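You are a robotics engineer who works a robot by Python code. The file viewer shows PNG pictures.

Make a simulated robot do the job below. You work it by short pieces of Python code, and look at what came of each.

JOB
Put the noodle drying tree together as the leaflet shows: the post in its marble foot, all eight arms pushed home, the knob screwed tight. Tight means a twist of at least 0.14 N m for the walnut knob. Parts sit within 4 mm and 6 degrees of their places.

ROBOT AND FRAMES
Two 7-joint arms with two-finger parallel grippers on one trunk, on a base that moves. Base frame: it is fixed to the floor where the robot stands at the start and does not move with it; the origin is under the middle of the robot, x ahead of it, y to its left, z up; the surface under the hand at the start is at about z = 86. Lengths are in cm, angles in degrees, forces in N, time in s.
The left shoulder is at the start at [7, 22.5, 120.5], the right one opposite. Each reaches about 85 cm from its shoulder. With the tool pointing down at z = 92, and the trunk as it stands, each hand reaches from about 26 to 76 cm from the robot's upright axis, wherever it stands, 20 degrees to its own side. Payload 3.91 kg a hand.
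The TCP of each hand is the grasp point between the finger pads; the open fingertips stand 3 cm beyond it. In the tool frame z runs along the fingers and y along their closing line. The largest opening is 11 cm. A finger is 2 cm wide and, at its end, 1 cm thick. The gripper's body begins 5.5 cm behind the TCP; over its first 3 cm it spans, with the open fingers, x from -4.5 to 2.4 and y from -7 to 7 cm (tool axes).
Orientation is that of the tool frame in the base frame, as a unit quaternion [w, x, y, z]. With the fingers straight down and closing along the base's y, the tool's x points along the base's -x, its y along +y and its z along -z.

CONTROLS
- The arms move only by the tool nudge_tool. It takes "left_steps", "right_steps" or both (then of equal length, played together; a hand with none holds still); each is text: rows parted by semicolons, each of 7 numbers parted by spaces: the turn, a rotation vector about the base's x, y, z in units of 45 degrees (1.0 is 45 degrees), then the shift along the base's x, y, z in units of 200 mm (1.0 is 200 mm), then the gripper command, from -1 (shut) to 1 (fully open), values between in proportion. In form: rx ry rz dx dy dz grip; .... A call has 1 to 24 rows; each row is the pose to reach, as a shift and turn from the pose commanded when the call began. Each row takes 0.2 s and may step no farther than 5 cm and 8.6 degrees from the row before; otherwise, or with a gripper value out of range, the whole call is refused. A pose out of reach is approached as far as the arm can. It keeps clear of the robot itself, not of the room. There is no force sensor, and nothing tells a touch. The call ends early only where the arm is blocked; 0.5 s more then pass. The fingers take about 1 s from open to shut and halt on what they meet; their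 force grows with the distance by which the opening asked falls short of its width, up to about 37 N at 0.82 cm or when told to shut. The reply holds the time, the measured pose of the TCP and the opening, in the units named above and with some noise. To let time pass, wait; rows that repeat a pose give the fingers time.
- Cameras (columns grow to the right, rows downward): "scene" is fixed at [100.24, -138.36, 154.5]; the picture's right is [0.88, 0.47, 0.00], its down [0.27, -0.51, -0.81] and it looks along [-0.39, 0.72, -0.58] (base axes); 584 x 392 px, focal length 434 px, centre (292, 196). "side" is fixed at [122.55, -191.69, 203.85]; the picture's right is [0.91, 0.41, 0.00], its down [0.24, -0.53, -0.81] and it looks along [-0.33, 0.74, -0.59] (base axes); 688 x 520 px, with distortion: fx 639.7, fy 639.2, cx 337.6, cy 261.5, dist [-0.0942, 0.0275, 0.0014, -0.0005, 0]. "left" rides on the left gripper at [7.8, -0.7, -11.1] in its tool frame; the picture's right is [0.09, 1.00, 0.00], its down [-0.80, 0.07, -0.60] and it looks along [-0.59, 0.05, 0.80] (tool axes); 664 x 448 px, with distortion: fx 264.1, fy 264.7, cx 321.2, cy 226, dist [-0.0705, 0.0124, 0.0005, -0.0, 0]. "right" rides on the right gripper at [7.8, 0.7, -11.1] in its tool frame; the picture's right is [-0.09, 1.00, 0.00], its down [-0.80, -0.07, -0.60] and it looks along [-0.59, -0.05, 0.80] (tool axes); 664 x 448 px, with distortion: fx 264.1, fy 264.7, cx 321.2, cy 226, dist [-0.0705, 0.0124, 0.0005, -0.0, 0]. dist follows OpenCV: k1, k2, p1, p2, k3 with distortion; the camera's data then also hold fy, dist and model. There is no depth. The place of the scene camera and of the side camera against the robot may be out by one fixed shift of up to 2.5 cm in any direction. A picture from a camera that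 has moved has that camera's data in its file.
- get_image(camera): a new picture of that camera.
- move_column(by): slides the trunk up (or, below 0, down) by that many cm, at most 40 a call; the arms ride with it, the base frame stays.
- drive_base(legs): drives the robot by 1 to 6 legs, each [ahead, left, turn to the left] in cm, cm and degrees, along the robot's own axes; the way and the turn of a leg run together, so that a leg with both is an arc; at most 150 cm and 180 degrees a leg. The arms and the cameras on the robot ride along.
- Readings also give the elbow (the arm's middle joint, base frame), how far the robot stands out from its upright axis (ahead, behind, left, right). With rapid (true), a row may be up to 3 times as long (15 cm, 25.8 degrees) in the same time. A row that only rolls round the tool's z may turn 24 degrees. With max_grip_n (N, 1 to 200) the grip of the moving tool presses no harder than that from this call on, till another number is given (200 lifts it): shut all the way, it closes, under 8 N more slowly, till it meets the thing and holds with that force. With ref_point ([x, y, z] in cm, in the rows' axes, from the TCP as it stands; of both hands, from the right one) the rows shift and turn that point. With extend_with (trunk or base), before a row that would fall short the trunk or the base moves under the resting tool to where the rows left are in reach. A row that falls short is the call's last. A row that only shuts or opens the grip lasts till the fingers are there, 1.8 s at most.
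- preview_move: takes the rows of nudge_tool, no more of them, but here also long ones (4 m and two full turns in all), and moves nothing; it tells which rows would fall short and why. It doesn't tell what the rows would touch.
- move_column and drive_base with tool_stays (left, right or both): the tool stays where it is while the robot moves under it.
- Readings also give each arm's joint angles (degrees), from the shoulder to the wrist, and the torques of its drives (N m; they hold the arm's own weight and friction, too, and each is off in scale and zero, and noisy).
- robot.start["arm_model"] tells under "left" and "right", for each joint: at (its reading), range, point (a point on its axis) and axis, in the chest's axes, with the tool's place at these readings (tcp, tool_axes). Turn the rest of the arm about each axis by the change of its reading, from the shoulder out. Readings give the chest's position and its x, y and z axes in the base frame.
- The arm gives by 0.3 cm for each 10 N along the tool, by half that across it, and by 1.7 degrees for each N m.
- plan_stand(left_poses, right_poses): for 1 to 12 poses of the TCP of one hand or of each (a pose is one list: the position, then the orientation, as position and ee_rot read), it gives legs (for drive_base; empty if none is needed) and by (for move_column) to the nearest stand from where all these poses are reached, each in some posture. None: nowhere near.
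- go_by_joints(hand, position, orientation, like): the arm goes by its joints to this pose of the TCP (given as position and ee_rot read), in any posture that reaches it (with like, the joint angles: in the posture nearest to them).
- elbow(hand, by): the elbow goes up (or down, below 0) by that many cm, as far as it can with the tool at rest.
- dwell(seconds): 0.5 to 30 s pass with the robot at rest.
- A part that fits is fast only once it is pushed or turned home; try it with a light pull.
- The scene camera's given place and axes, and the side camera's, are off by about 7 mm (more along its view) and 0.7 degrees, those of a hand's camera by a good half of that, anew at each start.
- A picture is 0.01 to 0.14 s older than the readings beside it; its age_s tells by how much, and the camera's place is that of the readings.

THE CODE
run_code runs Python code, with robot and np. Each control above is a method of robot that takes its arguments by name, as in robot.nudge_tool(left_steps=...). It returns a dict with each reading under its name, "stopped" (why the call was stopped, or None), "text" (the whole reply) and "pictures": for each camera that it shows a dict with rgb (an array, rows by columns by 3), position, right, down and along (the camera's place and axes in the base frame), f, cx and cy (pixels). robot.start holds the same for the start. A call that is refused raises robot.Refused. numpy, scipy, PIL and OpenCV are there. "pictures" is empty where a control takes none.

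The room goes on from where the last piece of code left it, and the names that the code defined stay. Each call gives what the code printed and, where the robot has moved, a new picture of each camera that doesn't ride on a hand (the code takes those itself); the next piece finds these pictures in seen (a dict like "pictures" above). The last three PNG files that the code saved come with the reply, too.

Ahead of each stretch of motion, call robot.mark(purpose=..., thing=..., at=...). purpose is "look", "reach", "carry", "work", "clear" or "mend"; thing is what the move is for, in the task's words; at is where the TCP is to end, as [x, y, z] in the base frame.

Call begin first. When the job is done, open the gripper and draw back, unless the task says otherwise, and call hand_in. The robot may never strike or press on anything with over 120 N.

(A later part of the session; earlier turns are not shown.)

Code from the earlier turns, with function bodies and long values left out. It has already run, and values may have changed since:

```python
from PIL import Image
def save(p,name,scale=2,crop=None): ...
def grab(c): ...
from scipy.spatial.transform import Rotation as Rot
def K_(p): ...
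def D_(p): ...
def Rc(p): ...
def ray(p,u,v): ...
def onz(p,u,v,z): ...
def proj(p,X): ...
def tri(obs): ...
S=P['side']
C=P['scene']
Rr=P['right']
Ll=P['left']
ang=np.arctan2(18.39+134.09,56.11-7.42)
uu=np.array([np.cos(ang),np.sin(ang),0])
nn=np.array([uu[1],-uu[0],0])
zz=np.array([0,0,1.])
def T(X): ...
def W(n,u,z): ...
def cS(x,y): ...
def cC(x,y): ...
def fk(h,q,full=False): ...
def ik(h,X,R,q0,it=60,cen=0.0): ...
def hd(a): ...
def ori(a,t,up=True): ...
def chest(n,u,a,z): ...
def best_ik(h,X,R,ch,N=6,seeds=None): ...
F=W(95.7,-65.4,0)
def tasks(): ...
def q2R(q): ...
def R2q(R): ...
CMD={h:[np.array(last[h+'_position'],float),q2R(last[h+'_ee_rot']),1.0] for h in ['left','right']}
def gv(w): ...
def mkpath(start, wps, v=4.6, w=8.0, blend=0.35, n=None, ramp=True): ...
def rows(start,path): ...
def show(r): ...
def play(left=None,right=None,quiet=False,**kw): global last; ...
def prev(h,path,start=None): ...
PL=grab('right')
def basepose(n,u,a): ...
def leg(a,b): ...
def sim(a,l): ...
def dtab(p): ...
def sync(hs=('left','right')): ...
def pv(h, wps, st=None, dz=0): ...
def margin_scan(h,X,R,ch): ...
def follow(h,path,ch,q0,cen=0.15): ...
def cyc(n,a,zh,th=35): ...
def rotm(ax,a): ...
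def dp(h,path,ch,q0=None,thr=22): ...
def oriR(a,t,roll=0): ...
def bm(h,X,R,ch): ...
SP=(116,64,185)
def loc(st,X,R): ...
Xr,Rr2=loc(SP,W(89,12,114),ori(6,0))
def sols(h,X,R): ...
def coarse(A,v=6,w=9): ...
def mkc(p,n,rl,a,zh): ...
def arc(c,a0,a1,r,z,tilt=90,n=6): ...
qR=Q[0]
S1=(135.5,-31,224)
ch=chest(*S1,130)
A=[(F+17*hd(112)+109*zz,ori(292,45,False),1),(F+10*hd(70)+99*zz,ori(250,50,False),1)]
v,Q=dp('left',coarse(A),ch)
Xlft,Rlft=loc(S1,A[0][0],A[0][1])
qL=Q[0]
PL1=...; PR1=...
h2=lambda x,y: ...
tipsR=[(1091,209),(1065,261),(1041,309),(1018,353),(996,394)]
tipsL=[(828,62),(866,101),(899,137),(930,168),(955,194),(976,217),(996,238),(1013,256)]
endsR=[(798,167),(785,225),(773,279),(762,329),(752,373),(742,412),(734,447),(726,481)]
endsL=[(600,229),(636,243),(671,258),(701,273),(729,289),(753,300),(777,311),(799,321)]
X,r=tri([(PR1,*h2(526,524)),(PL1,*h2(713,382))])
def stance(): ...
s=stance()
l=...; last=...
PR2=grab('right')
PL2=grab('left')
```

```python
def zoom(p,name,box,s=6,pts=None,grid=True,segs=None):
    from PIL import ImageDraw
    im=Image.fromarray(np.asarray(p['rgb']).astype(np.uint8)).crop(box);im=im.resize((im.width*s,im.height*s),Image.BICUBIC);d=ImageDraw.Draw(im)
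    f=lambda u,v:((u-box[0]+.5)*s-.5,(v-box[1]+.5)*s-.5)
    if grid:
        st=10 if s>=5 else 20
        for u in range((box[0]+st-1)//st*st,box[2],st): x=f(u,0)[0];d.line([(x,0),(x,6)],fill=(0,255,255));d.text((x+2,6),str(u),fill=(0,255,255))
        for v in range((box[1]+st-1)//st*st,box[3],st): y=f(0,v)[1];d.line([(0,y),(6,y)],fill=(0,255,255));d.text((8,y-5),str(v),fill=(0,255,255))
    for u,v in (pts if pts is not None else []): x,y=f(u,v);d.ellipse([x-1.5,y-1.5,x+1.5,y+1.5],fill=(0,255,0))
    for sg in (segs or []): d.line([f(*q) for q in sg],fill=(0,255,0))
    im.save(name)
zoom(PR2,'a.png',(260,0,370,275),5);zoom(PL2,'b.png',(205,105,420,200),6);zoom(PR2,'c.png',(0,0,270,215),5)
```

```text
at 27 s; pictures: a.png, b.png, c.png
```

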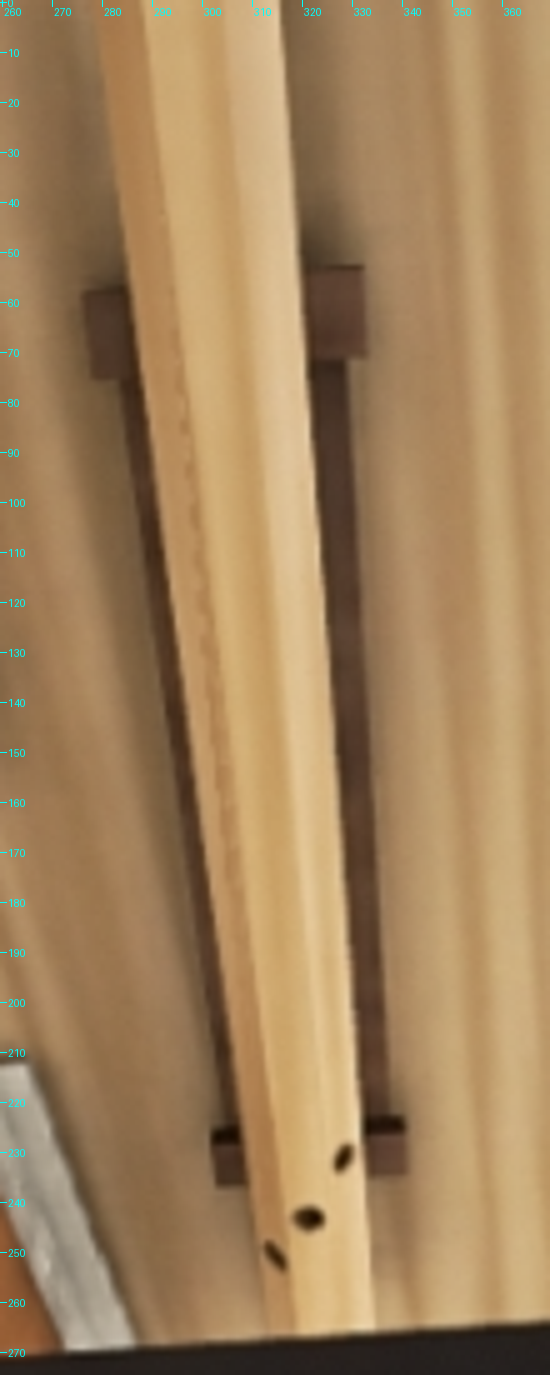

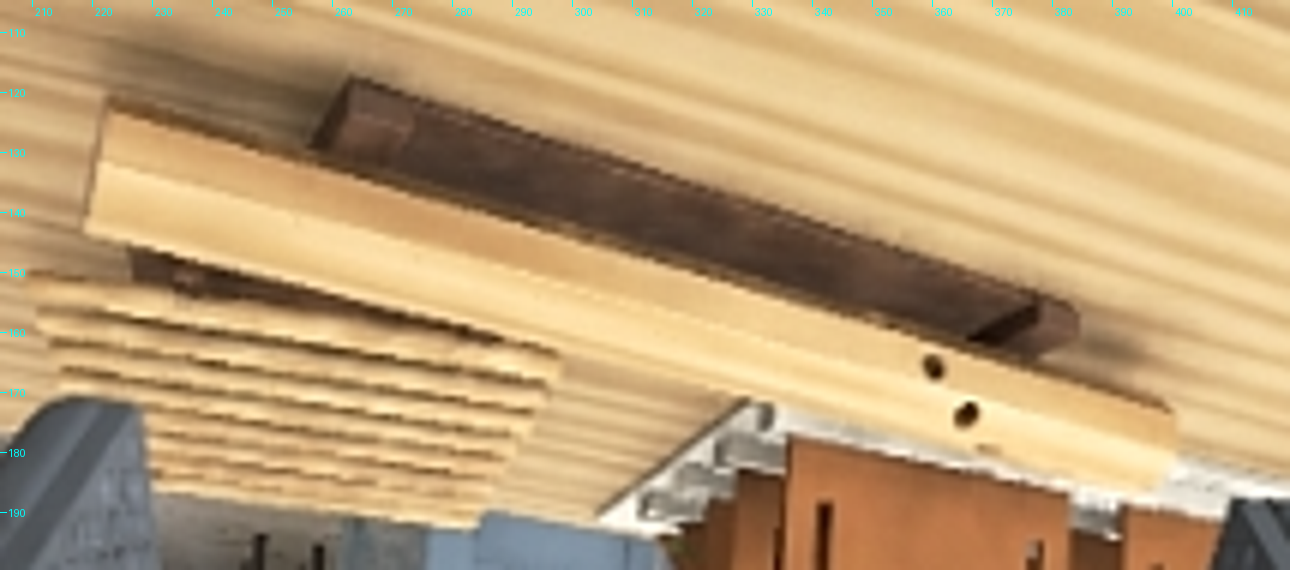

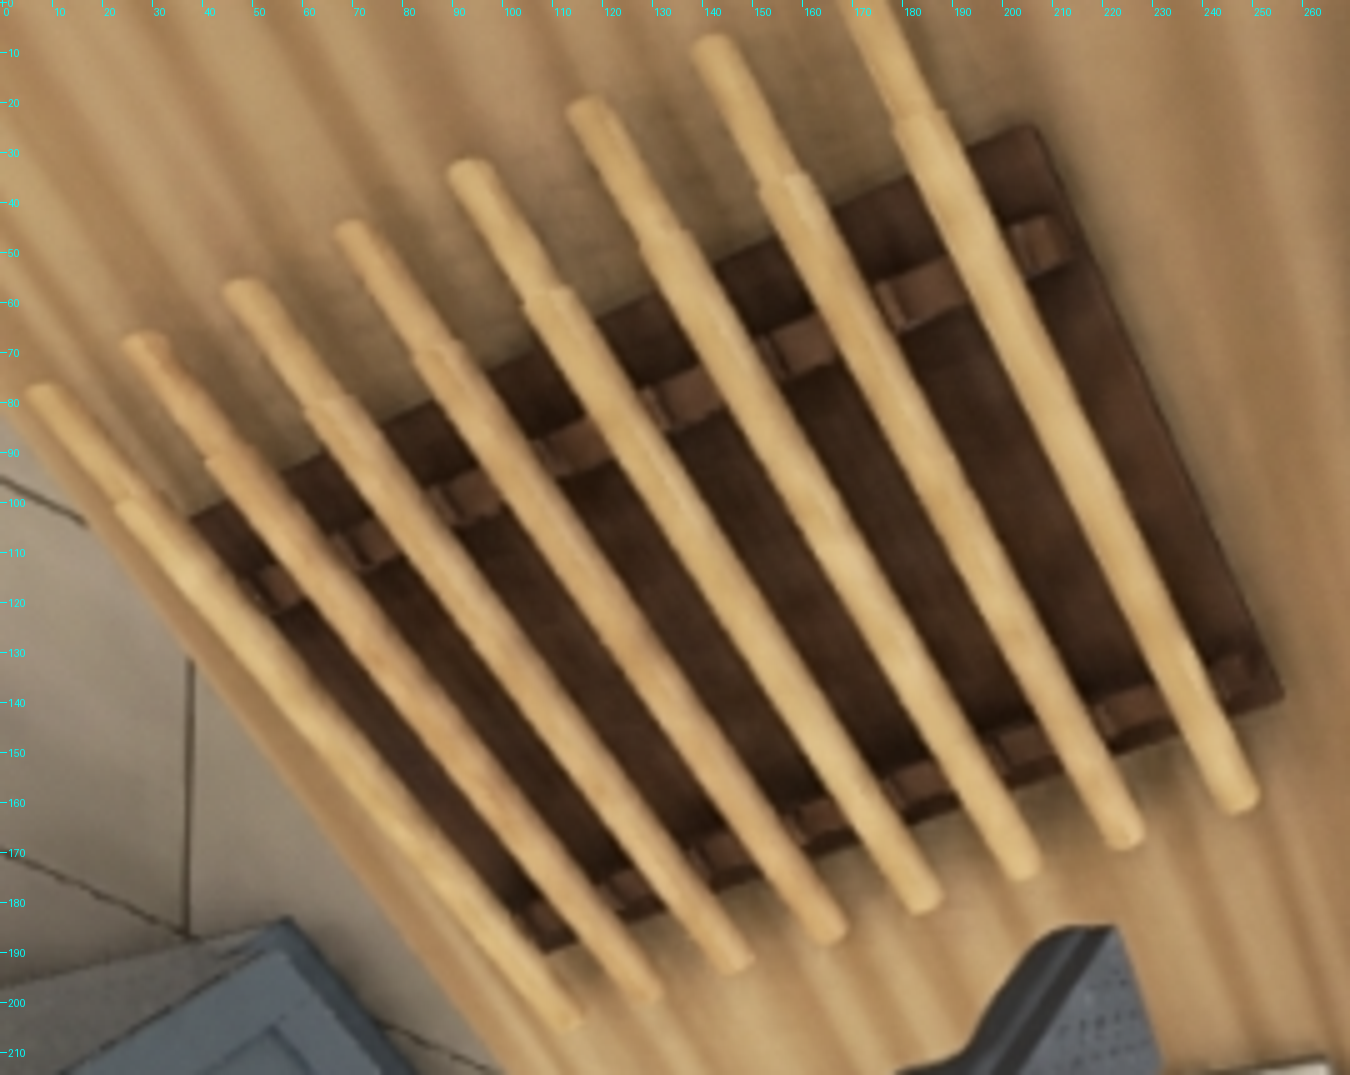

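```python
from scipy.optimize import least_squares
def zc(box,s): return lambda x,y:(box[0]+(x+.5)/s-.5,box[1]+(y+.5)/s-.5)
IM={'Rr':(Rr,'right'),'Ll':(Ll,'left'),'PR1':(PR1,'right'),'PL1':(PL1,'left'),'PR2':(PR2,'right'),'PL2':(PL2,'left'),'S':(S,'side'),'C':(C,'scene')}
OBS=[]
def add(im,f,names,pts,sg=0.5):
    for n,p in zip(names,pts):
        if p is not None: OBS.append((im,n,np.array(f(*p)),sg))
tn=['t%d'%i for i in range(8)];en=['e%d'%i for i in range(8)]
f=zc((350,55),6);add('PR1',f,tn,[(1172,297),(1092,451),(1018,594),(950,733),(886,852)]);add('PR1',f,en,[(299,172),(259,346),(226,508),(188,659),(159,788),(131,907),(108,1012),(84,1114)],.7);add('PR1',f,['r0','r1'],[(379,73),(1017,164)],.8)
f=zc((290,15),6);add('PL1',f,tn,[(742,101),(853,217),(956,322),(1047,416),(1124,493),(1188,560),(1244,622),(1298,675)]);add('PL1',f,en,[(64,593),(170,643),(272,690),(366,732),(448,772),(526,807),(595,841),(662,872)],.8);add('PL1',f,['r0','r1'],[(52,458),(510,56)],.8);add('PL1',f,['hD','hC','hB'],[(357,1029),(400,1055),(452,1069)],.3)
f=zc((0,0),5);add('PR2',f,tn,[(40,393),(143,343),(242,289),(351,230),(468,167),(587,106),(712,43)],.7);add('PR2',f,en,[(568,1019),(646,992),(736,962),(829,932),(923,900),(1022,867),(1126,835),(1239,799)],.8);add('PR2',f,['r0','r1'],[(545,955),(187,517)],1)
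add('PR2',zc((260,0),5),['hA','hB','hC'],[(344,1158),(309,1218),(276,1255)],.3)
add('PL2',zc((205,105),6),['h0','hA','hB'],[(933,366),(966,413),(988,447)],.3)
add('PR1',h2,['hC','k0','knob'],[(526,524),(1208,163),(57,197)],.6)
add('C',cC,['hB','hA','h0','stud'],[(590,467),(639,474),(672,488),(452,569)],.3);add('S',cS,['hB','hA','h0','stud'],[(461,537),(505,541),(537,550),(338,634)],.3)
add('C',cC,['k0','t7','e7','e6','e5','e0'],[(412,68),(785,208),(612,348),(548,326),(488,304),(205,210)],.7);add('S',cS,['k0','k1','t7','e7','e6','e5','e0','t0'],[(325,95),(1175,437),(662,252),(495,408),(438,385),(384,367),(120,268),(297,133)],.7)
add('Rr',zc((460,110),6),['r0','r1','t0','t1','t2','t3','t4','e0','e1','e2'],[(292,76),(795,160),(922,279),(840,397),(750,510),(672,614),(597,710),(236,168),(173,303),(114,428)],.7);add('Rr',h2,['k0','knob','foot'],[(1320,270),(317,269),(143,543)],.6)
add('Ll',zc((200,175),7),['r0','r1','t0','t1','t2','e2','e3'],[(258,100),(877,250),(988,402),(941,506),(902,604),(112,429),(110,540)],.7)
add('PL1',h2,['k1'],[(1135,330)],.7);add('PL2',h2,['k1','k0'],[(302,48),(384,349)],.8)
add('C',zc((210,170),6),['knob','foot'],[(258,175),(396,800)],.4);add('S',h2,['knob','foot'],[(580,567),(638,733)],.5);add('PL2',h2,['foot'],[(1105,411)],1.);add('C',lambda x,y:(x,y),['k1'],[(536,155.5)],1.)
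HE={c:np.zeros(6) for c in ['left','right','scene','side']}
def corr(p,d):
    q=dict(p);R=Rc(p);q['position']=np.array(p['position'])+R@d[:3];R2=R@Rot.from_rotvec(np.radians(d[3:])).as_matrix();q['right'],q['down'],q['along']=R2.T;return q
def BA(extra=None,verbose=True):
    names=sorted({o[1] for o in OBS});cams=list(HE);ims=[k for k in IM if IM[k][1] in('left','right') and any(o[0]==k for o in OBS)]
    X0={}
    for n in names:
        ob=[(corr(IM[o[0]][0],HE[IM[o[0]][1]]),*o[2]) for o in OBS if o[1]==n];X0[n]=tri(ob)[0] if len(ob)>1 else onz(*ob[0],89)
    x0=np.r_[np.concatenate([HE[c] for c in cams]),np.zeros(6*len(ims)),np.concatenate([X0[n] for n in names])]
    by={k:[o for o in OBS if o[0]==k] for k in IM}
    def un(x): return {c:x[6*i:6*i+6] for i,c in enumerate(cams)},{k:x[24+6*i:30+6*i] for i,k in enumerate(ims)},{n:x[24+6*len(ims)+3*i:][:3] for i,n in enumerate(names)}
    def fun(x):
        he,pe,X=un(x);r=[]
        for k,ob in by.items():
            if not ob: continue
            p=corr(IM[k][0],he[IM[k][1]]+pe.get(k,0));r.append(((proj(p,[X[o[1]] for o in ob])-[o[2] for o in ob])/np.array([o[3] for o in ob])[:,None]).ravel())
        for c in cams: r.append(he[c]/([.2,.2,.25,.3,.3,.3] if c in('left','right') else [1.5,1.5,1.5,.5,.5,.5]))
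        for k in ims: r.append(pe[k]/[.08,.08,.08,.1,.1,.1])
        if extra: r.append(np.array(extra(X)))
        return np.concatenate(r)
    s=least_squares(fun,x0,loss='soft_l1',f_scale=1.5,max_nfev=30);he,pe,X=un(s.x);HE.update({c:he[c].copy() for c in cams})
    if verbose:
        print('rms',np.sqrt((s.fun**2).mean()));[print(c,he[c]) for c in cams]
    return X,pe
def ex(X):
    z=[X[n][2] for n in tn+en];return list((z-np.mean(z))/0.03)+[(X['k0'][2]-X['k1'][2])/.05,(X['r0'][2]-X['r1'][2])/.05,(X['hA'][2]-X['hC'][2])/.05,(X['h0'][2]-X['hD'][2])/.05,(X['h0'][2]-X['stud'][2])/.05,(X['hD']-2*X['hC']+X['hB'])@uu/.1]
XB,PE=BA(ex)
for n in XB: print(n,T(XB[n]))
```

```text
rms 0.5235849288617956
left [ 0.01  0.06 -0.48 -0.4   0.33 -0.24]
right [ 0.18  0.08  0.37  0.18 -0.15  0.09]
scene [-0.15  0.02  0.39 -0.15 -0.04  0.33]
side [ 0.02 -0.12  0.64 -0.14 -0.4   0.18]
e0 [53.52  4.3  88.56]
e1 [56.99  4.66 88.57]
e2 [60.57  5.06 88.57]
e3 [64.28  5.49 88.56]
e4 [67.79  5.87 88.56]
e5 [71.38  6.27 88.56]
e6 [74.88  6.65 88.56]
e7 [78.58  7.04 88.56]
foot [ 95.7  -65.57  90.47]
h0 [88.97 -4.35 89.63]
hA [88.23 -6.28 90.87]
hB [86.73 -8.16 91.41]
hC [85.22 -9.99 90.87]
hD [ 84.2  -11.79  89.62]
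k0 [46.8  33.   85.87]
k1 [106.61  33.35  85.89]
knob [ 64.13 -44.73  87.79]
r0 [51.51  5.96 86.33]
r1 [49.84 20.8  86.32]
stud [ 85.76 -17.06  89.63]
t0 [51.36 24.35 88.57]
t1 [54.8  24.67 88.56]
t2 [58.36 25.06 88.57]
t3 [62.04 25.49 88.58]
t4 [65.66 25.9  88.56]
t5 [69.25 26.28 88.56]
t6 [72.78 26.65 88.56]
t7 [76.33 27.11 88.56]
at 27 s; pictures: none, as the robot has not moved
```

```python
def cp(k): return corr(IM[k][0],HE[IM[k][1]]+PE.get(k,0))
p=cp('PR2');f=zc((260,0),5)
for a,b in [((99,5),(279,5)),((129,320),(303,320)),((170,620),(327,620)),((232,1100),(357,1100))]:
    A=T(onz(p,*f(*a),90.35));B=T(onz(p,*f(*b),90.35));print(A,B,(A+B)/2,np.linalg.norm(A-B))
def line_hit(p,uv,P0,d):
    o,r=ray(p,*uv);s=np.linalg.lstsq(np.c_[d,-r],o-P0,rcond=None)[0];return s[0]
Pm=(onz(p,*f(99,5),90.35)+onz(p,*f(279,5),90.35))/2;Pb=XB['hB'].copy();Pm[2]=Pb[2]=89.62;dpost=(Pm-Pb)/np.linalg.norm(Pm-Pb);print('az',np.degrees(np.arctan2(dpost@nn,dpost@uu)))
def plane_hit(p,uv,P0,nrm): o,r=ray(p,*uv);return o+r*((P0-o)@nrm)/(r@nrm)
side=np.cross(dpost,zz);print(T(side))
f=zc((205,105),6);print('bottom',(plane_hit(cp('PL2'),f(100,150),Pb+1.8*side,side)-Pb)@dpost,'top',(plane_hit(cp('PL2'),f(1174,425),Pb+1.8*side,side)-Pb)@dpost)
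f=zc((290,15),6);print('bottom',(plane_hit(cp('PL1'),f(1312,890),Pb-1.8*side,side)-Pb)@dpost)
print('holes',[round((XB[n]-Pb)@dpost,2) for n in ['h0','hA','hB','hC','hD','stud']],[round((XB[n]-Pb)@side,2) for n in ['h0','hA','hB','hC','hD','stud']])
zoom(C,'c2.png',(250,285,300,330),20)
```

```text
[88.3  23.77 90.35] [91.96 23.05 90.35] [90.13 23.41 90.35] 3.734929044013192
[87.43 17.96 90.35] [91.36 17.2  90.35] [89.4  17.58 90.35] 3.993432017720116
[86.73 11.17 90.35] [90.69 10.42 90.35] [88.71 10.79 90.35] 4.02631367291271
[85.05 -3.74 90.35] [88.99 -4.48 90.35] [87.02 -4.11 90.35] 4.004951429902485
az 6.139646415833836
[ 0.99 -0.11  0.  ]
bottom 33.061196054330914 top -7.905211631722884
bottom 33.17611441418146
holes [np.float64(4.03), np.float64(2.02), np.float64(0.0), np.float64(-1.98), np.float64(-3.89), np.float64(-8.96)] [np.float64(1.82), np.float64(1.28), np.float64(0.0), np.float64(-1.31), np.float64(-2.13), np.float64(-0.01)]
at 27 s; pictures: c2.png
```

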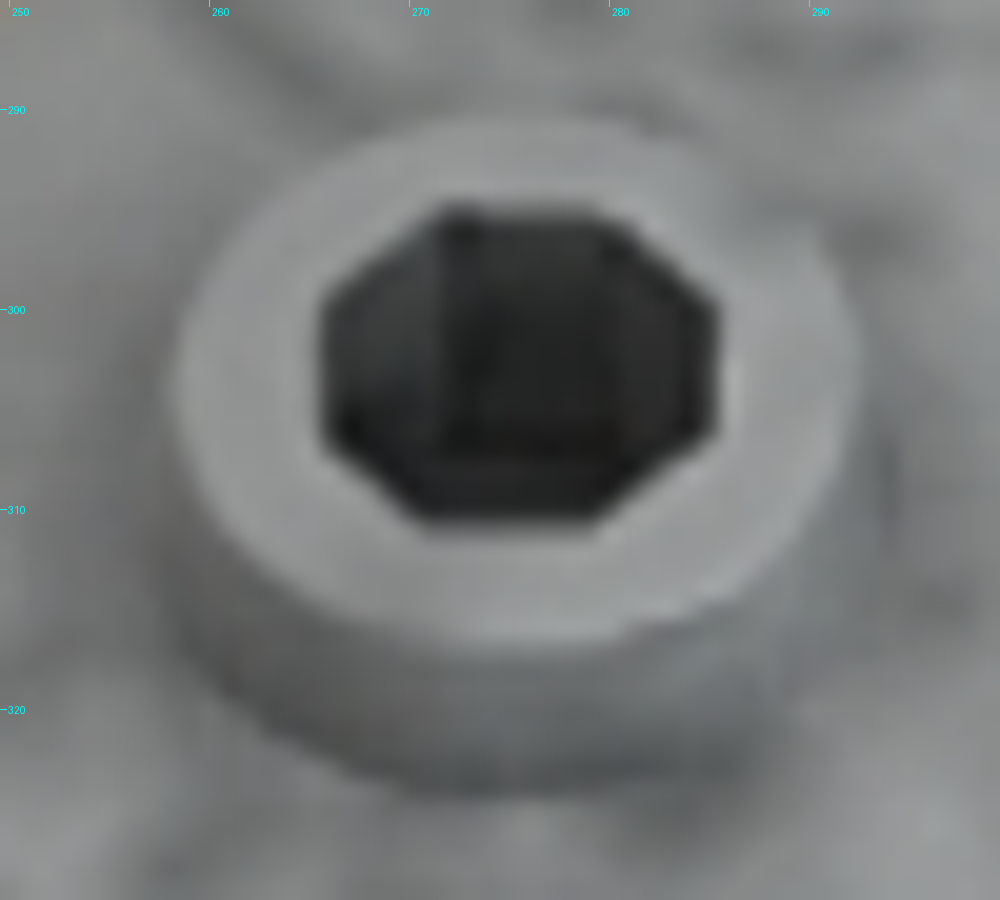

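```python
f=zc((250,285),20);V=np.array([T(onz(cp('C'),*f(*q),90.5)) for q in [(437,207),(607,209),(720,302),(718,432),(592,528),(425,528),(320,437),(322,303)]])
c=V.mean(0);d=V-c;az=np.degrees(np.arctan2(d[:,0],d[:,1]));print(c,np.hypot(d[:,0],d[:,1])*2*np.cos(np.pi/8),(az)%45)
az0=np.mean(az%45)-22.5;print('face az',az0)
F=W(c[0],c[1],0)
G=Pb+13*dpost;G[2]=90.55;Rg=ori(6.15,0)
def toS(st,X,R):
    Xl,Rl=loc(st,X,R);o,Rb=basepose(*stance());return o+Rb@Xl,Rb@Rl
p1=mkpath(CMD['right'],[(G+[0,0,9],Rg,gv(7.5)),(G,Rg,gv(7.5))],v=4)
Xe,Re=toS(S1,F+1.0*hd(az0)+115.5*zz,ori(180+az0,90,False));print(T(Xe),T(Re[:,2]))
Rm=Rot.from_rotvec(0.35*Rot.from_matrix(Re@Rg.T).as_rotvec()).as_matrix()@Rg
p2=mkpath([G,Rg,-1],[(G+[0,0,6],Rg,-1),(G+0.3*(Xe-G)*[1,1,0]+[0,0,18],Rm,-1),(Xe,Re,-1)],v=4,w=6.5,blend=0.8)
print(len(p1),len(p2),'min bottom z',[round((X+20.1*R[:,0]+R[:,2])[2],1) for X,R,g in p2])
prev('right',p1[::2]+[p1[-1]]+p2);
```

```text
[ 95.69 -65.55  90.5 ] [3.93 3.85 3.78 3.79 3.79 3.81 3.7  3.76] [21.15 21.69 22.04 21.89 22.91 21.95 19.61 21.7 ]
face az -0.8821327474995186
[107.17  13.28 115.5 ] [ 0.65 -0.76 -0.  ]
8 20 min bottom z [np.float64(89.9), np.float64(92.2), np.float64(95.0), np.float64(95.9), np.float64(96.2), np.float64(96.5), np.float64(96.8), np.float64(97.1), np.float64(96.8), np.float64(96.0), np.float64(95.3), np.float64(94.7), np.float64(94.3), np.float64(94.0), np.float64(94.0), np.float64(94.1), np.float64(94.4), np.float64(94.9), np.float64(95.3), np.float64(95.4)]
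every row is in reach
at 27 s; pictures: scene, side
```

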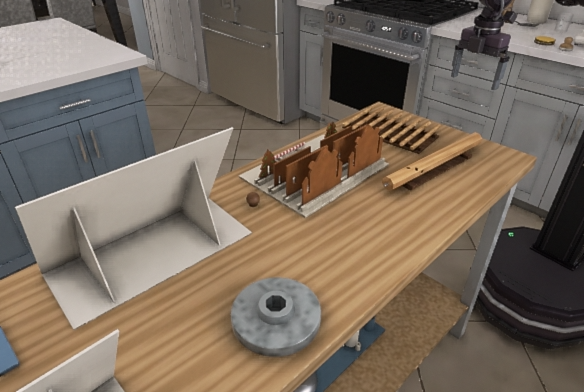

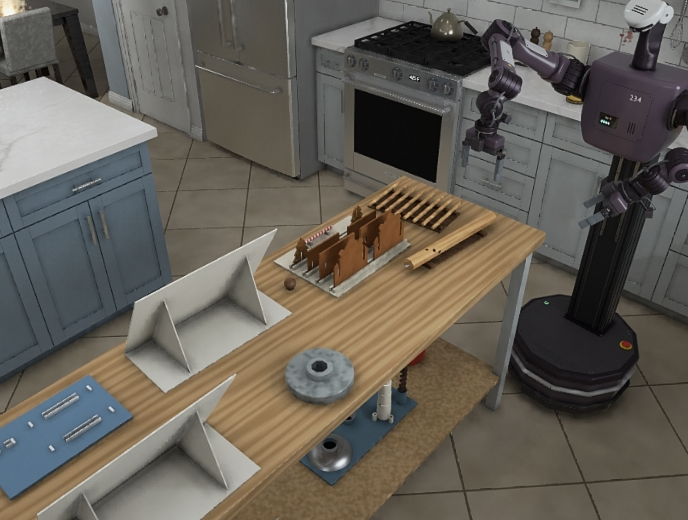

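```python
robot.mark(purpose='reach',thing='post',at=G.tolist())
play(right=p1)
PR3=grab('right');PL3=grab('left');save(PR3,'r.png');zoom(PL3,'l.png',(205,105,420,240),5)
p=corr(PR3,HE['right']);print(proj(p,[Pb+s*dpost+k*1.85*side+0.78*zz for s in (13,18) for k in (-1,1)]))
```

```text
t 29.5 stopped None
  left T [124.19  17.9  109.13] err [-0.25  0.06  0.17] rot err [ 0.09 -0.13  0.11] open 11.0 q [47, 62, -43, 122, -63, 1, 72] elbow [164.  42. 120.]
  right T [87.89  4.9  90.53] err [-0.24  0.13 -0.02] rot err [0.07 0.09 0.03] open 7.54 q [91, 21, -125, 53, -61, 20, 129] elbow [ 82.  31. 129.]
[[288.79 224.98]
 [361.25 219.79]
 [269.21 125.59]
 [360.71 117.1 ]]
at 29 s; pictures: scene, side, r.png, l.png
```

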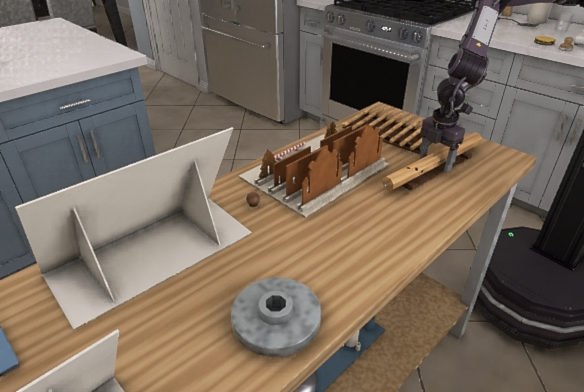

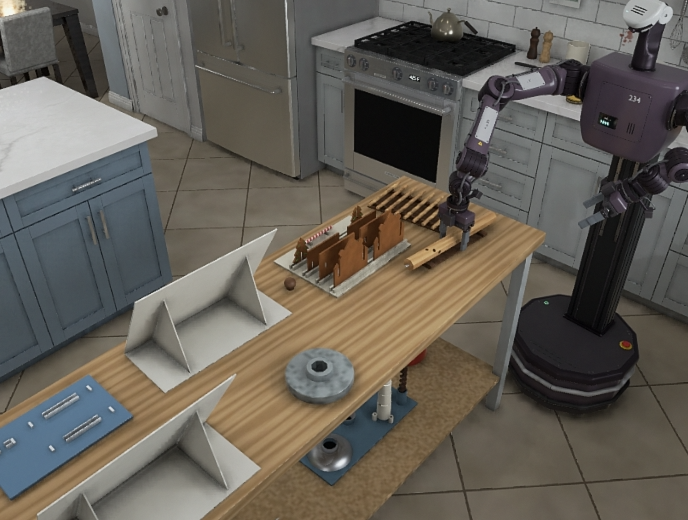

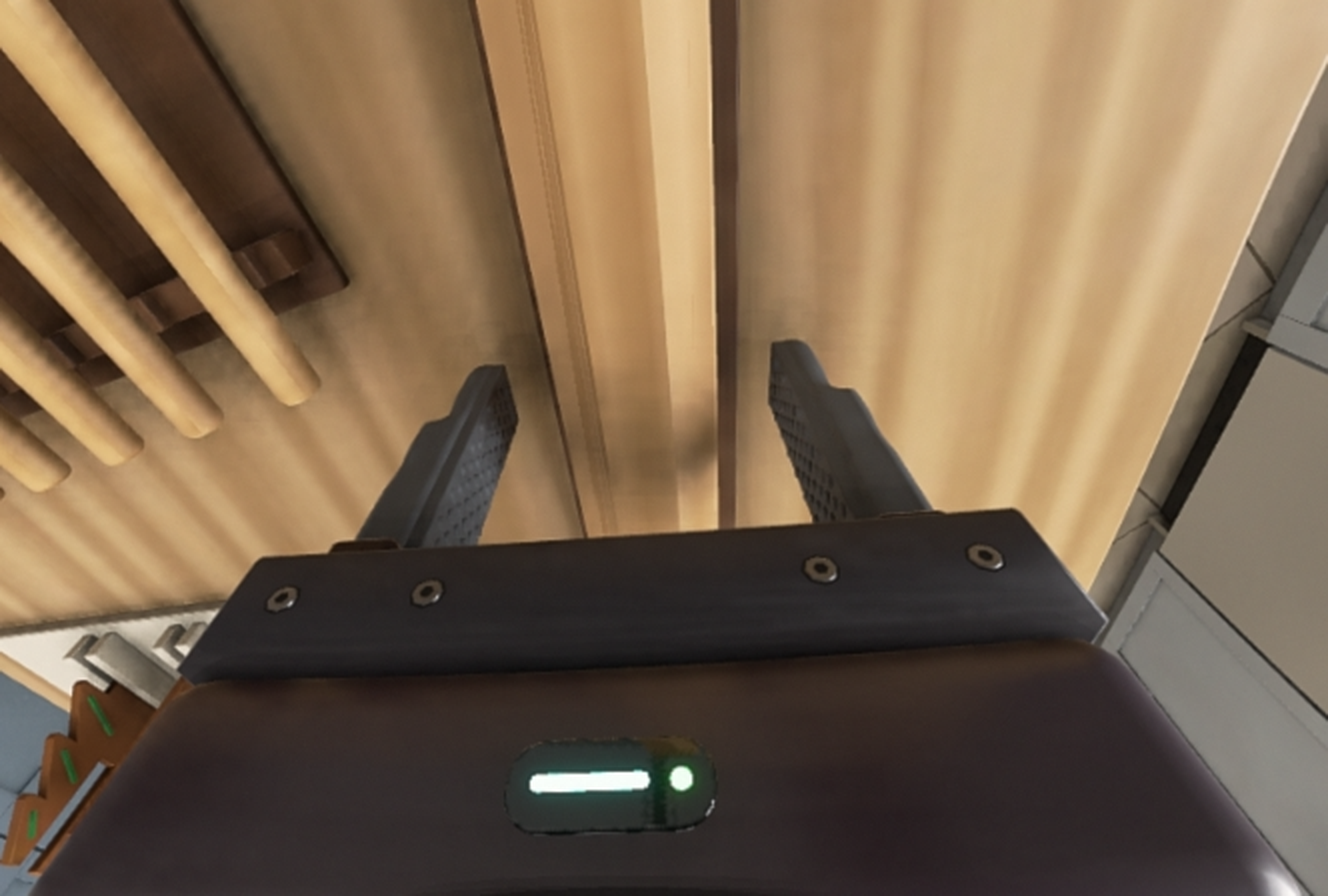

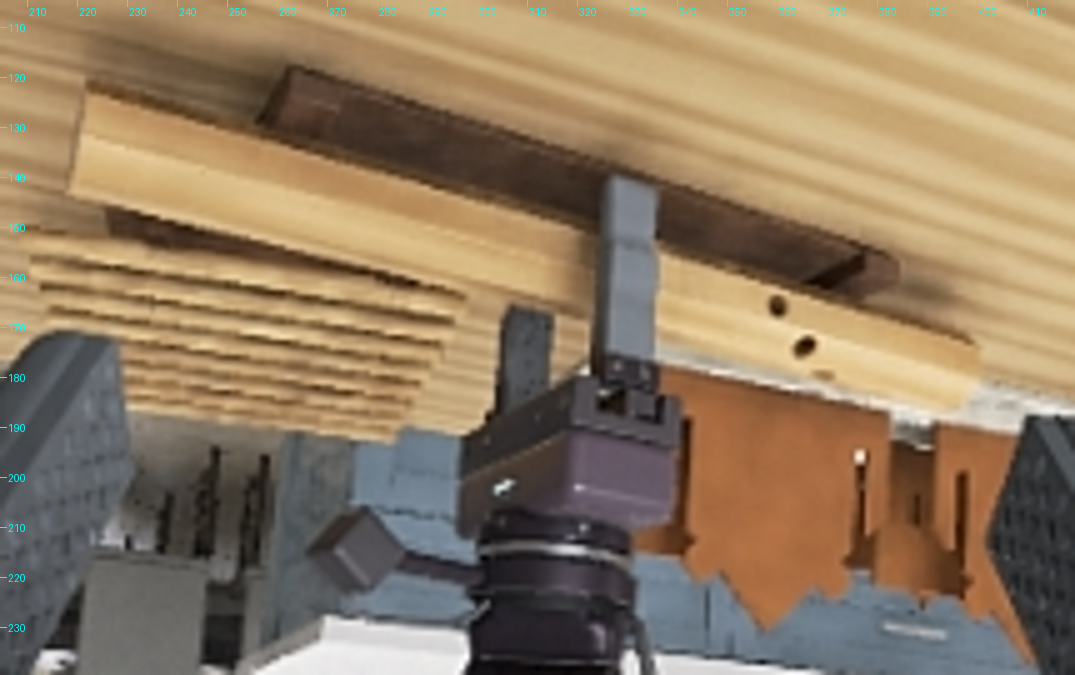

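```python
robot.mark(purpose='reach',thing='post',at=G.tolist())
play(right=[(G,Rg,-1)])
if 3.2<last['right_opening']<4.1:
    PR4=grab('right')
    robot.mark(purpose='carry',thing='post',at=Xe.tolist())
    play(right=p2)
PR5=grab('right');PL5=grab('left');save(PR5,'r.png');save(PL5,'l.png');print(last['stands out'])
```

```text
t 30.5 stopped None
  left T [124.19  17.9  109.13] err [-0.25  0.06  0.17] rot err [ 0.09 -0.13  0.11] open 11.0 q [47, 62, -43, 122, -63, 1, 72] elbow [164.  42. 120.]
  right T [87.91  4.88 90.57] err [-0.21  0.11  0.02] rot err [0.14 0.18 0.19] open 3.81 q [91, 21, -125, 53, -61, 20, 129] elbow [ 82.  31. 129.]
t 34.8 stopped None
  left T [124.13  17.91 109.13] err [-0.31  0.07  0.17] rot err [ 0.09 -0.13  0.11] open 11.0 q [47, 62, -44, 122, -62, 1, 71] elbow [163.  42. 121.]
  right T [106.92  13.42 115.47] err [-0.24  0.14 -0.03] rot err [0.26 0.01 0.3 ] open 3.81 q [86, 62, -120, 124, 32, -12, 70] elbow [ 67.  46. 128.]
[55.9, 26.5, 56.2, 55.7]
at 35 s; pictures: scene, side, r.png, l.png
```

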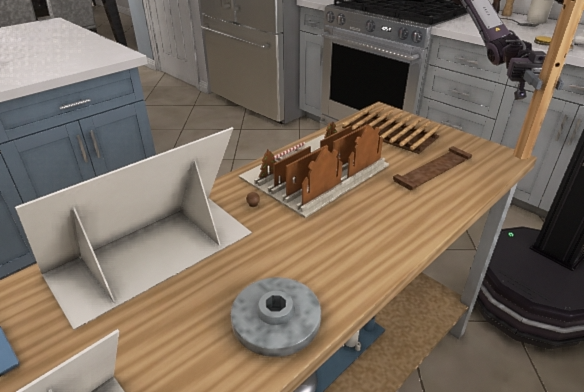

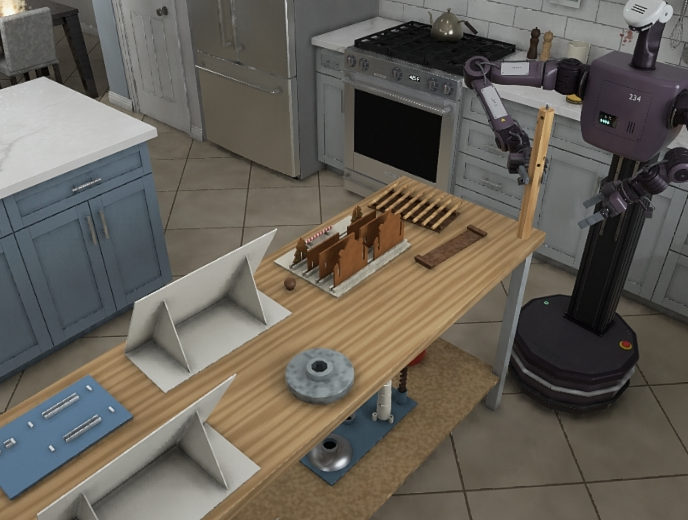

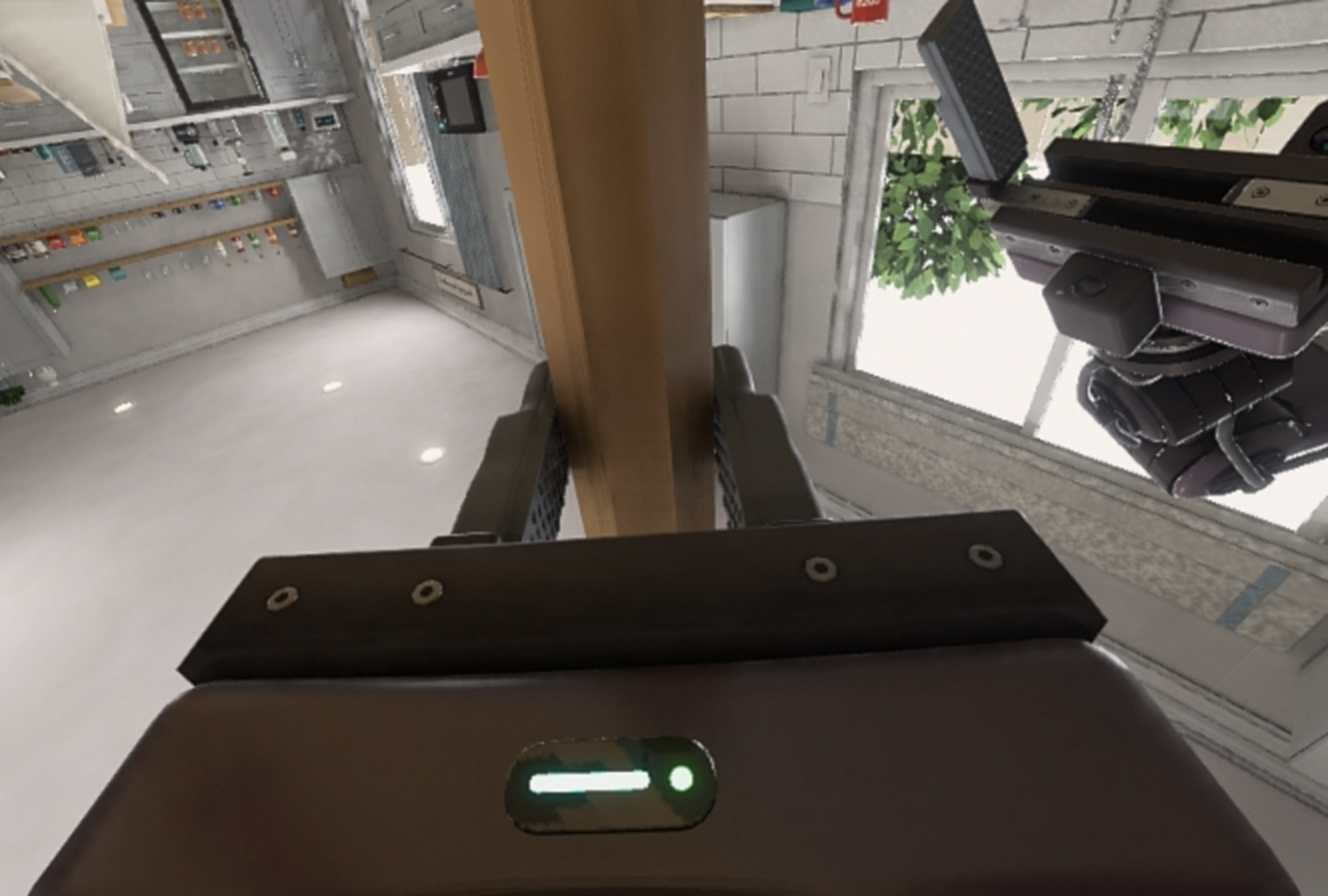

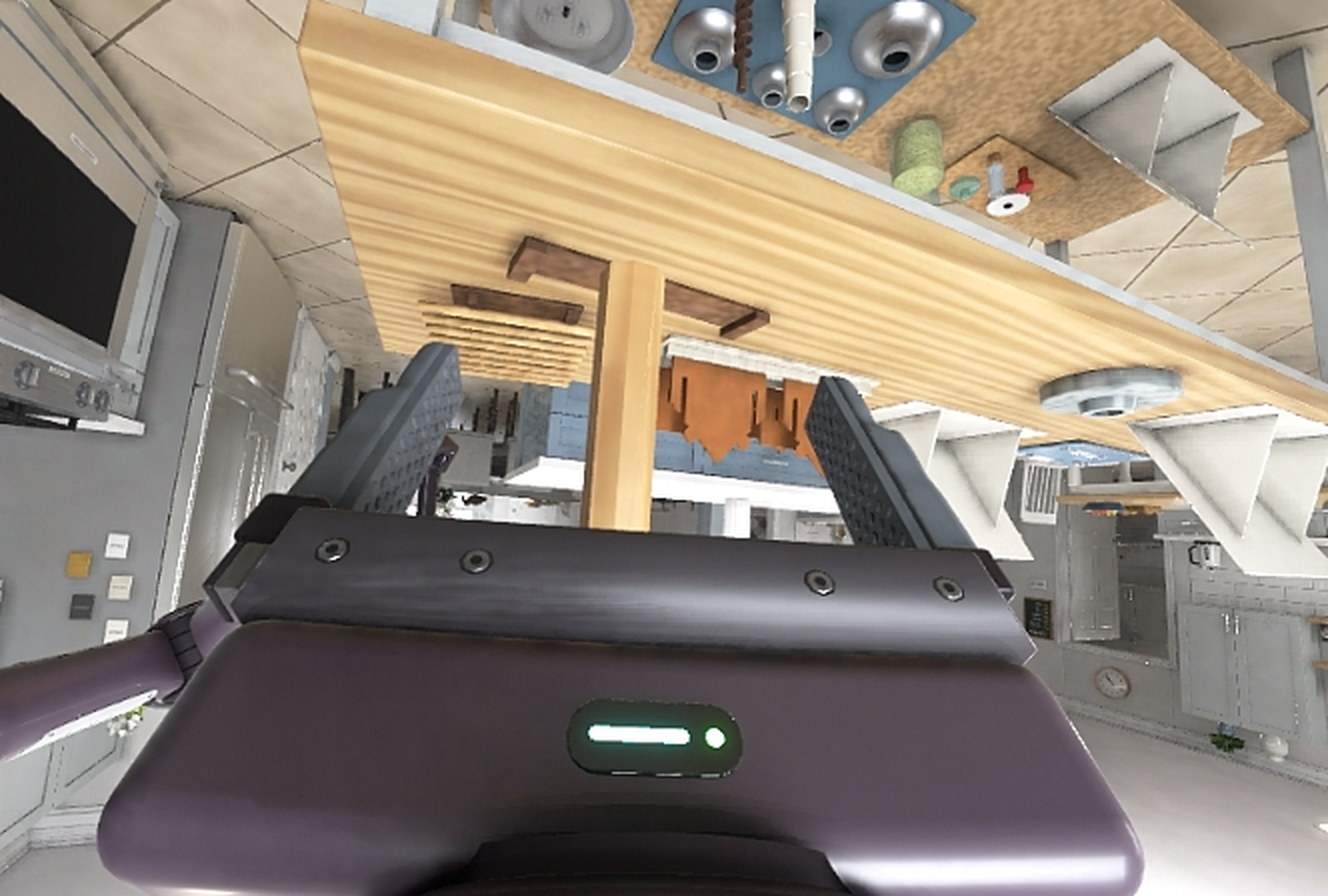

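```python
s=stance();M1=(140,30,224)
l1=leg(s,M1);l2=leg(M1,S1);print(l1,dtab(sim(s,l1)).min(),l2,dtab(sim(M1,l2)).min())
if dtab(sim(s,l1)).min()>30:
    robot.mark(purpose='carry',thing='post',at=(F+1.0*hd(az0)+115.5*zz).tolist())
    last=robot.drive_base(legs=[l1,l2]);print(stance(),last['stopped'])
    sync();show(last)
    PR6=grab('right');PL6=grab('left');save(PL6,'l.png')
```

```text
[22.3, 36.5, -39.7] 29.60190992719046 [47.0, 39.1, 0.0] 28.977242781668565
at 35 s; pictures: none, as the robot has not moved
```

```python
M1=(143,34,224)
l1=leg(s,M1);l2=leg(M1,S1);print(l1,dtab(sim(s,l1)).min(),l2,dtab(sim(M1,l2)).min())
if dtab(sim(s,l1)).min()>30.5:
    robot.mark(purpose='carry',thing='post',at=(F+1.0*hd(az0)+115.5*zz).tolist())
    last=robot.drive_base(legs=[l1,l2]);print(stance(),last['stopped'])
    sync();show(last)
    PR6=grab('right');PL6=grab('left');save(PL6,'l.png')
```

```text
[17.3, 37.6, -39.7] 31.544891570388085 [52.0, 39.8, 0.0] 29.007488789610022
(np.float64(135.46612281100883), np.float64(-31.2853091810305), np.float64(224.29064798549877)) None
t 41.3 stopped None
  left T [111.44 -71.98 108.95] err [0. 0. 0.] rot err [0. 0. 0.] open 11.0 q [47, 62, -44, 122, -62, 1, 71] elbow [156. -79. 121.]
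  right T [ 95.3  -64.19 115.4 ] err [0. 0. 0.] rot err [0. 0. 0.] open 3.81 q [86, 62, -120, 124, 32, -12, 70] elbow [ 86. -14. 128.]
at 41 s; pictures: scene, side, l.png
```

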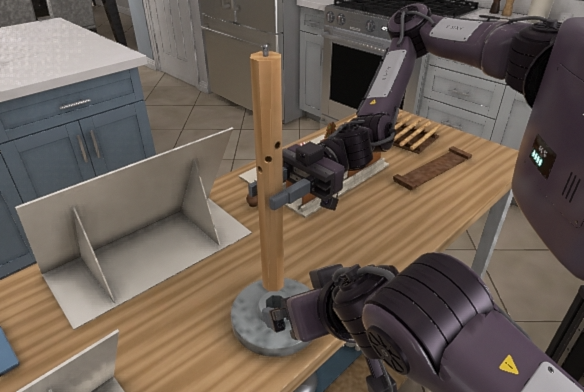

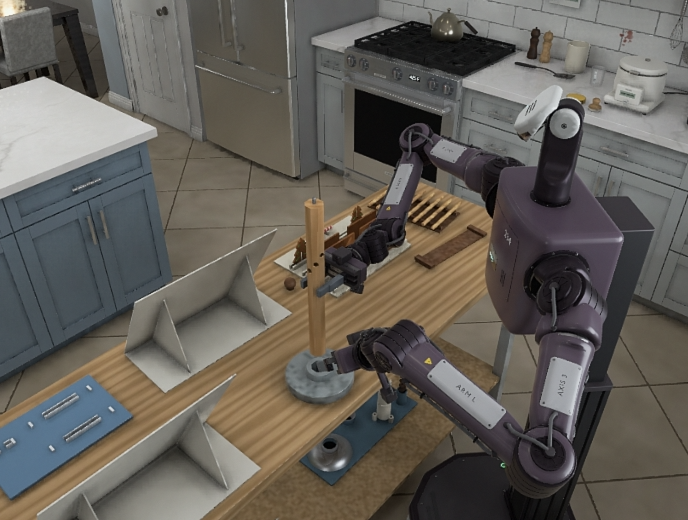

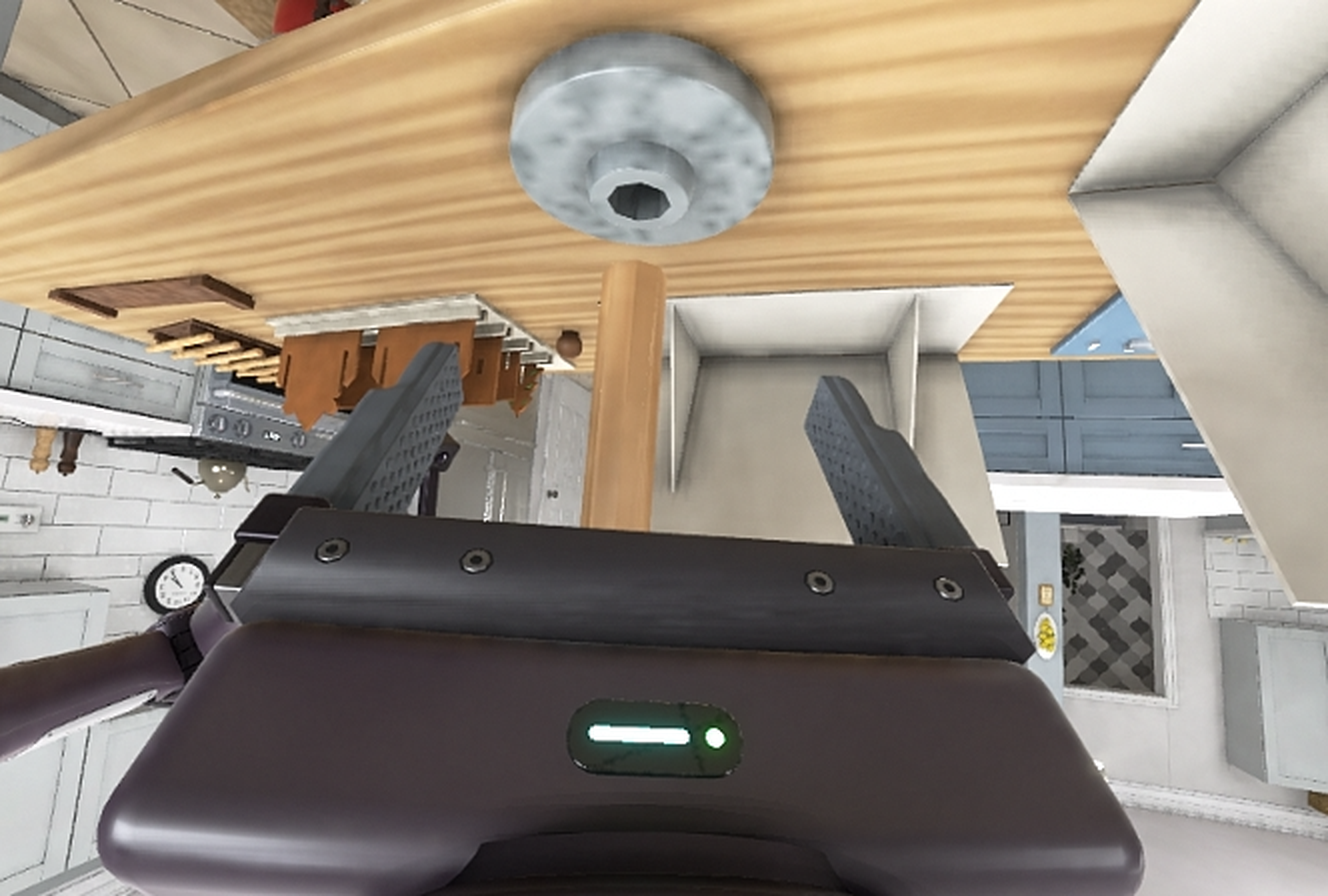

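```python
from scipy.ndimage import map_coordinates,gaussian_filter
def avg(c,n=4):
    ps=[grab(c) for _ in range(n)];p=dict(ps[0]);p['rgb']=np.mean([np.asarray(q['rgb'],float) for q in ps],0);return p
def cc(p,c): return corr(p,HE[c])
def find_edges(p,Xs,Ts,r=3,thr=4):
    uv=proj(p,Xs);t=proj(p,Xs+0.05*Ts)-uv;t/=np.linalg.norm(t,axis=1)[:,None];nr=np.c_[-t[:,1],t[:,0]]
    s=np.arange(-r-1,r+1.01,0.125);im=np.asarray(p['rgb'],float);prof=0
    for k in (-1,0,1):
        Pq=uv[:,None]+s[None,:,None]*nr[:,None]+k*t[:,None]
        prof=prof+np.stack([map_coordinates(im[...,c],[Pq[...,1],Pq[...,0]],order=1,mode='nearest') for c in range(3)],-1)/3
    g=np.linalg.norm(gaussian_filter(prof,(0,5,0),order=(0,1,0),mode='nearest'),axis=2)*8
    w=g*np.exp(-0.5*(s/(r*0.9))**2);w[:,np.abs(s)>r]=0;i=w.argmax(1);ar=np.arange(len(i))
    for _ in range(6):
        i=np.clip(i,1,len(s)-2);i=i+np.where(g[ar,i+1]>g[ar,i],1,np.where(g[ar,i-1]>g[ar,i],-1,0))
    i=np.clip(i,1,len(s)-2);a,b,c=g[ar,i-1],g[ar,i],g[ar,i+1];d=s[i]+0.125*np.clip(0.5*(a-c)/(a-2*b+c-1e-9),-1,1)
    ok=(b>thr)&(np.abs(d)<r)&(uv[:,0]>2)&(uv[:,1]>2)&(uv[:,0]<im.shape[1]-3)&(uv[:,1]<im.shape[0]-3)
    return uv+d[:,None]*nr,nr,ok
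def fit_edges(model,x0,cams,prior=None,rs=(4,2.5,1.5),thr=4):
    # model(x,k,p,xref)->(points,tangents)
    x=np.array(x0,float)
    for r in rs:
        xr=x.copy();E=[find_edges(p,*model(x,k,p,xr),r=r,thr=thr) for k,p in enumerate(cams)]
        def fun(y):
            o=[(((proj(p,model(y,k,p,xr)[0])-e[0])*e[1]).sum(1)*e[2])/0.3 for k,(p,e) in enumerate(zip(cams,E))]
            if prior is not None: o.append((y-x0)/prior)
            return np.concatenate(o)
        s=least_squares(fun,x,loss='cauchy',diff_step=None,x_scale=1.0,max_nfev=30);x=s.x
    sd=np.sqrt(np.diag(np.linalg.pinv(s.jac.T@s.jac)))
    return x,sd,E,float(np.median(np.abs(s.fun[s.fun!=0]))*0.3)
def octv(w,a): return np.array([w/2/np.cos(np.pi/8)*hd(a+22.5+45*k) for k in range(8)])
def seg(A,B,n,m=0.15):
    s=np.linspace(m,1-m,n);d=(B-A)/np.linalg.norm(B-A);return A+np.outer(s,B-A),np.tile(d,(n,1))
def cat(L): return np.vstack([l[0] for l in L]),np.vstack([l[1] for l in L])
def circ(c,r,angs): return np.array([c+r*hd(a) for a in angs]),np.array([hd(a+90) for a in angs])
def camaz(p,X): d=p['position']-X;return np.degrees(np.arctan2(d@nn,d@uu))
def sock_model(x,k,p,xr):  # n,u,z,az,w
    c=W(*x[:3]);V=c+octv(x[4],x[3]);return cat([seg(V[i],V[(i+1)%8],4,.25) for i in range(8)])
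def post_pts(x): # n,u,z(bottom),az,w,tilt_n,tilt_u
    ax=zz+np.radians(x[5])*nn+np.radians(x[6])*uu;ax/=np.linalg.norm(ax);V=octv(x[4],x[3]);V=V-np.outer(V@ax,ax);return W(*x[:3]),ax,V
def mk_post(ranges,bottom=True):
    def m(x,k,p,xr):
        c,ax,V=post_pts(x);a=camaz(p,W(*xr[:3]));rel=(xr[3]+22.5+45*np.arange(8)-a+180)%360-180
        cr,axr,Vr=post_pts(xr);us=proj(p,cr+10*axr+Vr)[:,0];L=[]
        for i in (us.argmin(),us.argmax()):
            for s0,s1 in ranges[k]: L.append(seg(c+V[i]+s0*ax,c+V[i]+s1*ax,max(3,int(s1-s0)*2),0))
        if bottom:
            for i in range(8):
                if abs((rel[i]+22.5+180)%360-180)<60: L.append(seg(c+V[i],c+V[(i+1)%8],4,.2))
        return cat(L)
    return m
def drawfit(p,name,box,s,E,lines=None): zoom(p,name,box,s,pts=np.vstack([e[0][e[2]] for e in E]),segs=lines)
L6=avg('left');C6=avg('scene');S6=avg('side');C0=cp('C')
xs,sd,E,md=fit_edges(sock_model,[95.7,-65.55,90.5,-0.9,3.9],[cc(L6,'left'),C0,cp('S')],rs=(4,2,1.5));print('socket',xs,sd,md)
x0=[95.3,-65.2,95.3,-0.6,3.82,0,0]
xp,sd,E2,md=fit_edges(mk_post([[(0.5,14)],[(1,17),(22,40)],[(1,17),(23,40)]]),x0,[cc(L6,'left'),cc(C6,'scene'),cc(S6,'side')],prior=np.array([1,1,1,.5,.1,2,2]),rs=(5,2.5,1.5));print('post',xp,sd,md)
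drawfit(L6,'a.png',(270,65,380,200),7,[E[0],E2[0]]);drawfit(C6,'b.png',(220,35,320,320),4,[E2[1]])
```

```text
socket [ 95.8  -65.62  90.66  -0.68   3.79] [0.04 0.03 0.04 2.19 0.02] 0.11618352776537647
post [ 94.35 -64.81  94.36  -6.12   3.89   2.04  -1.31] [0.06 0.05 0.09 0.82 0.02 0.34 0.29] 0.27874106738467497
at 41 s; pictures: a.png, b.png
```

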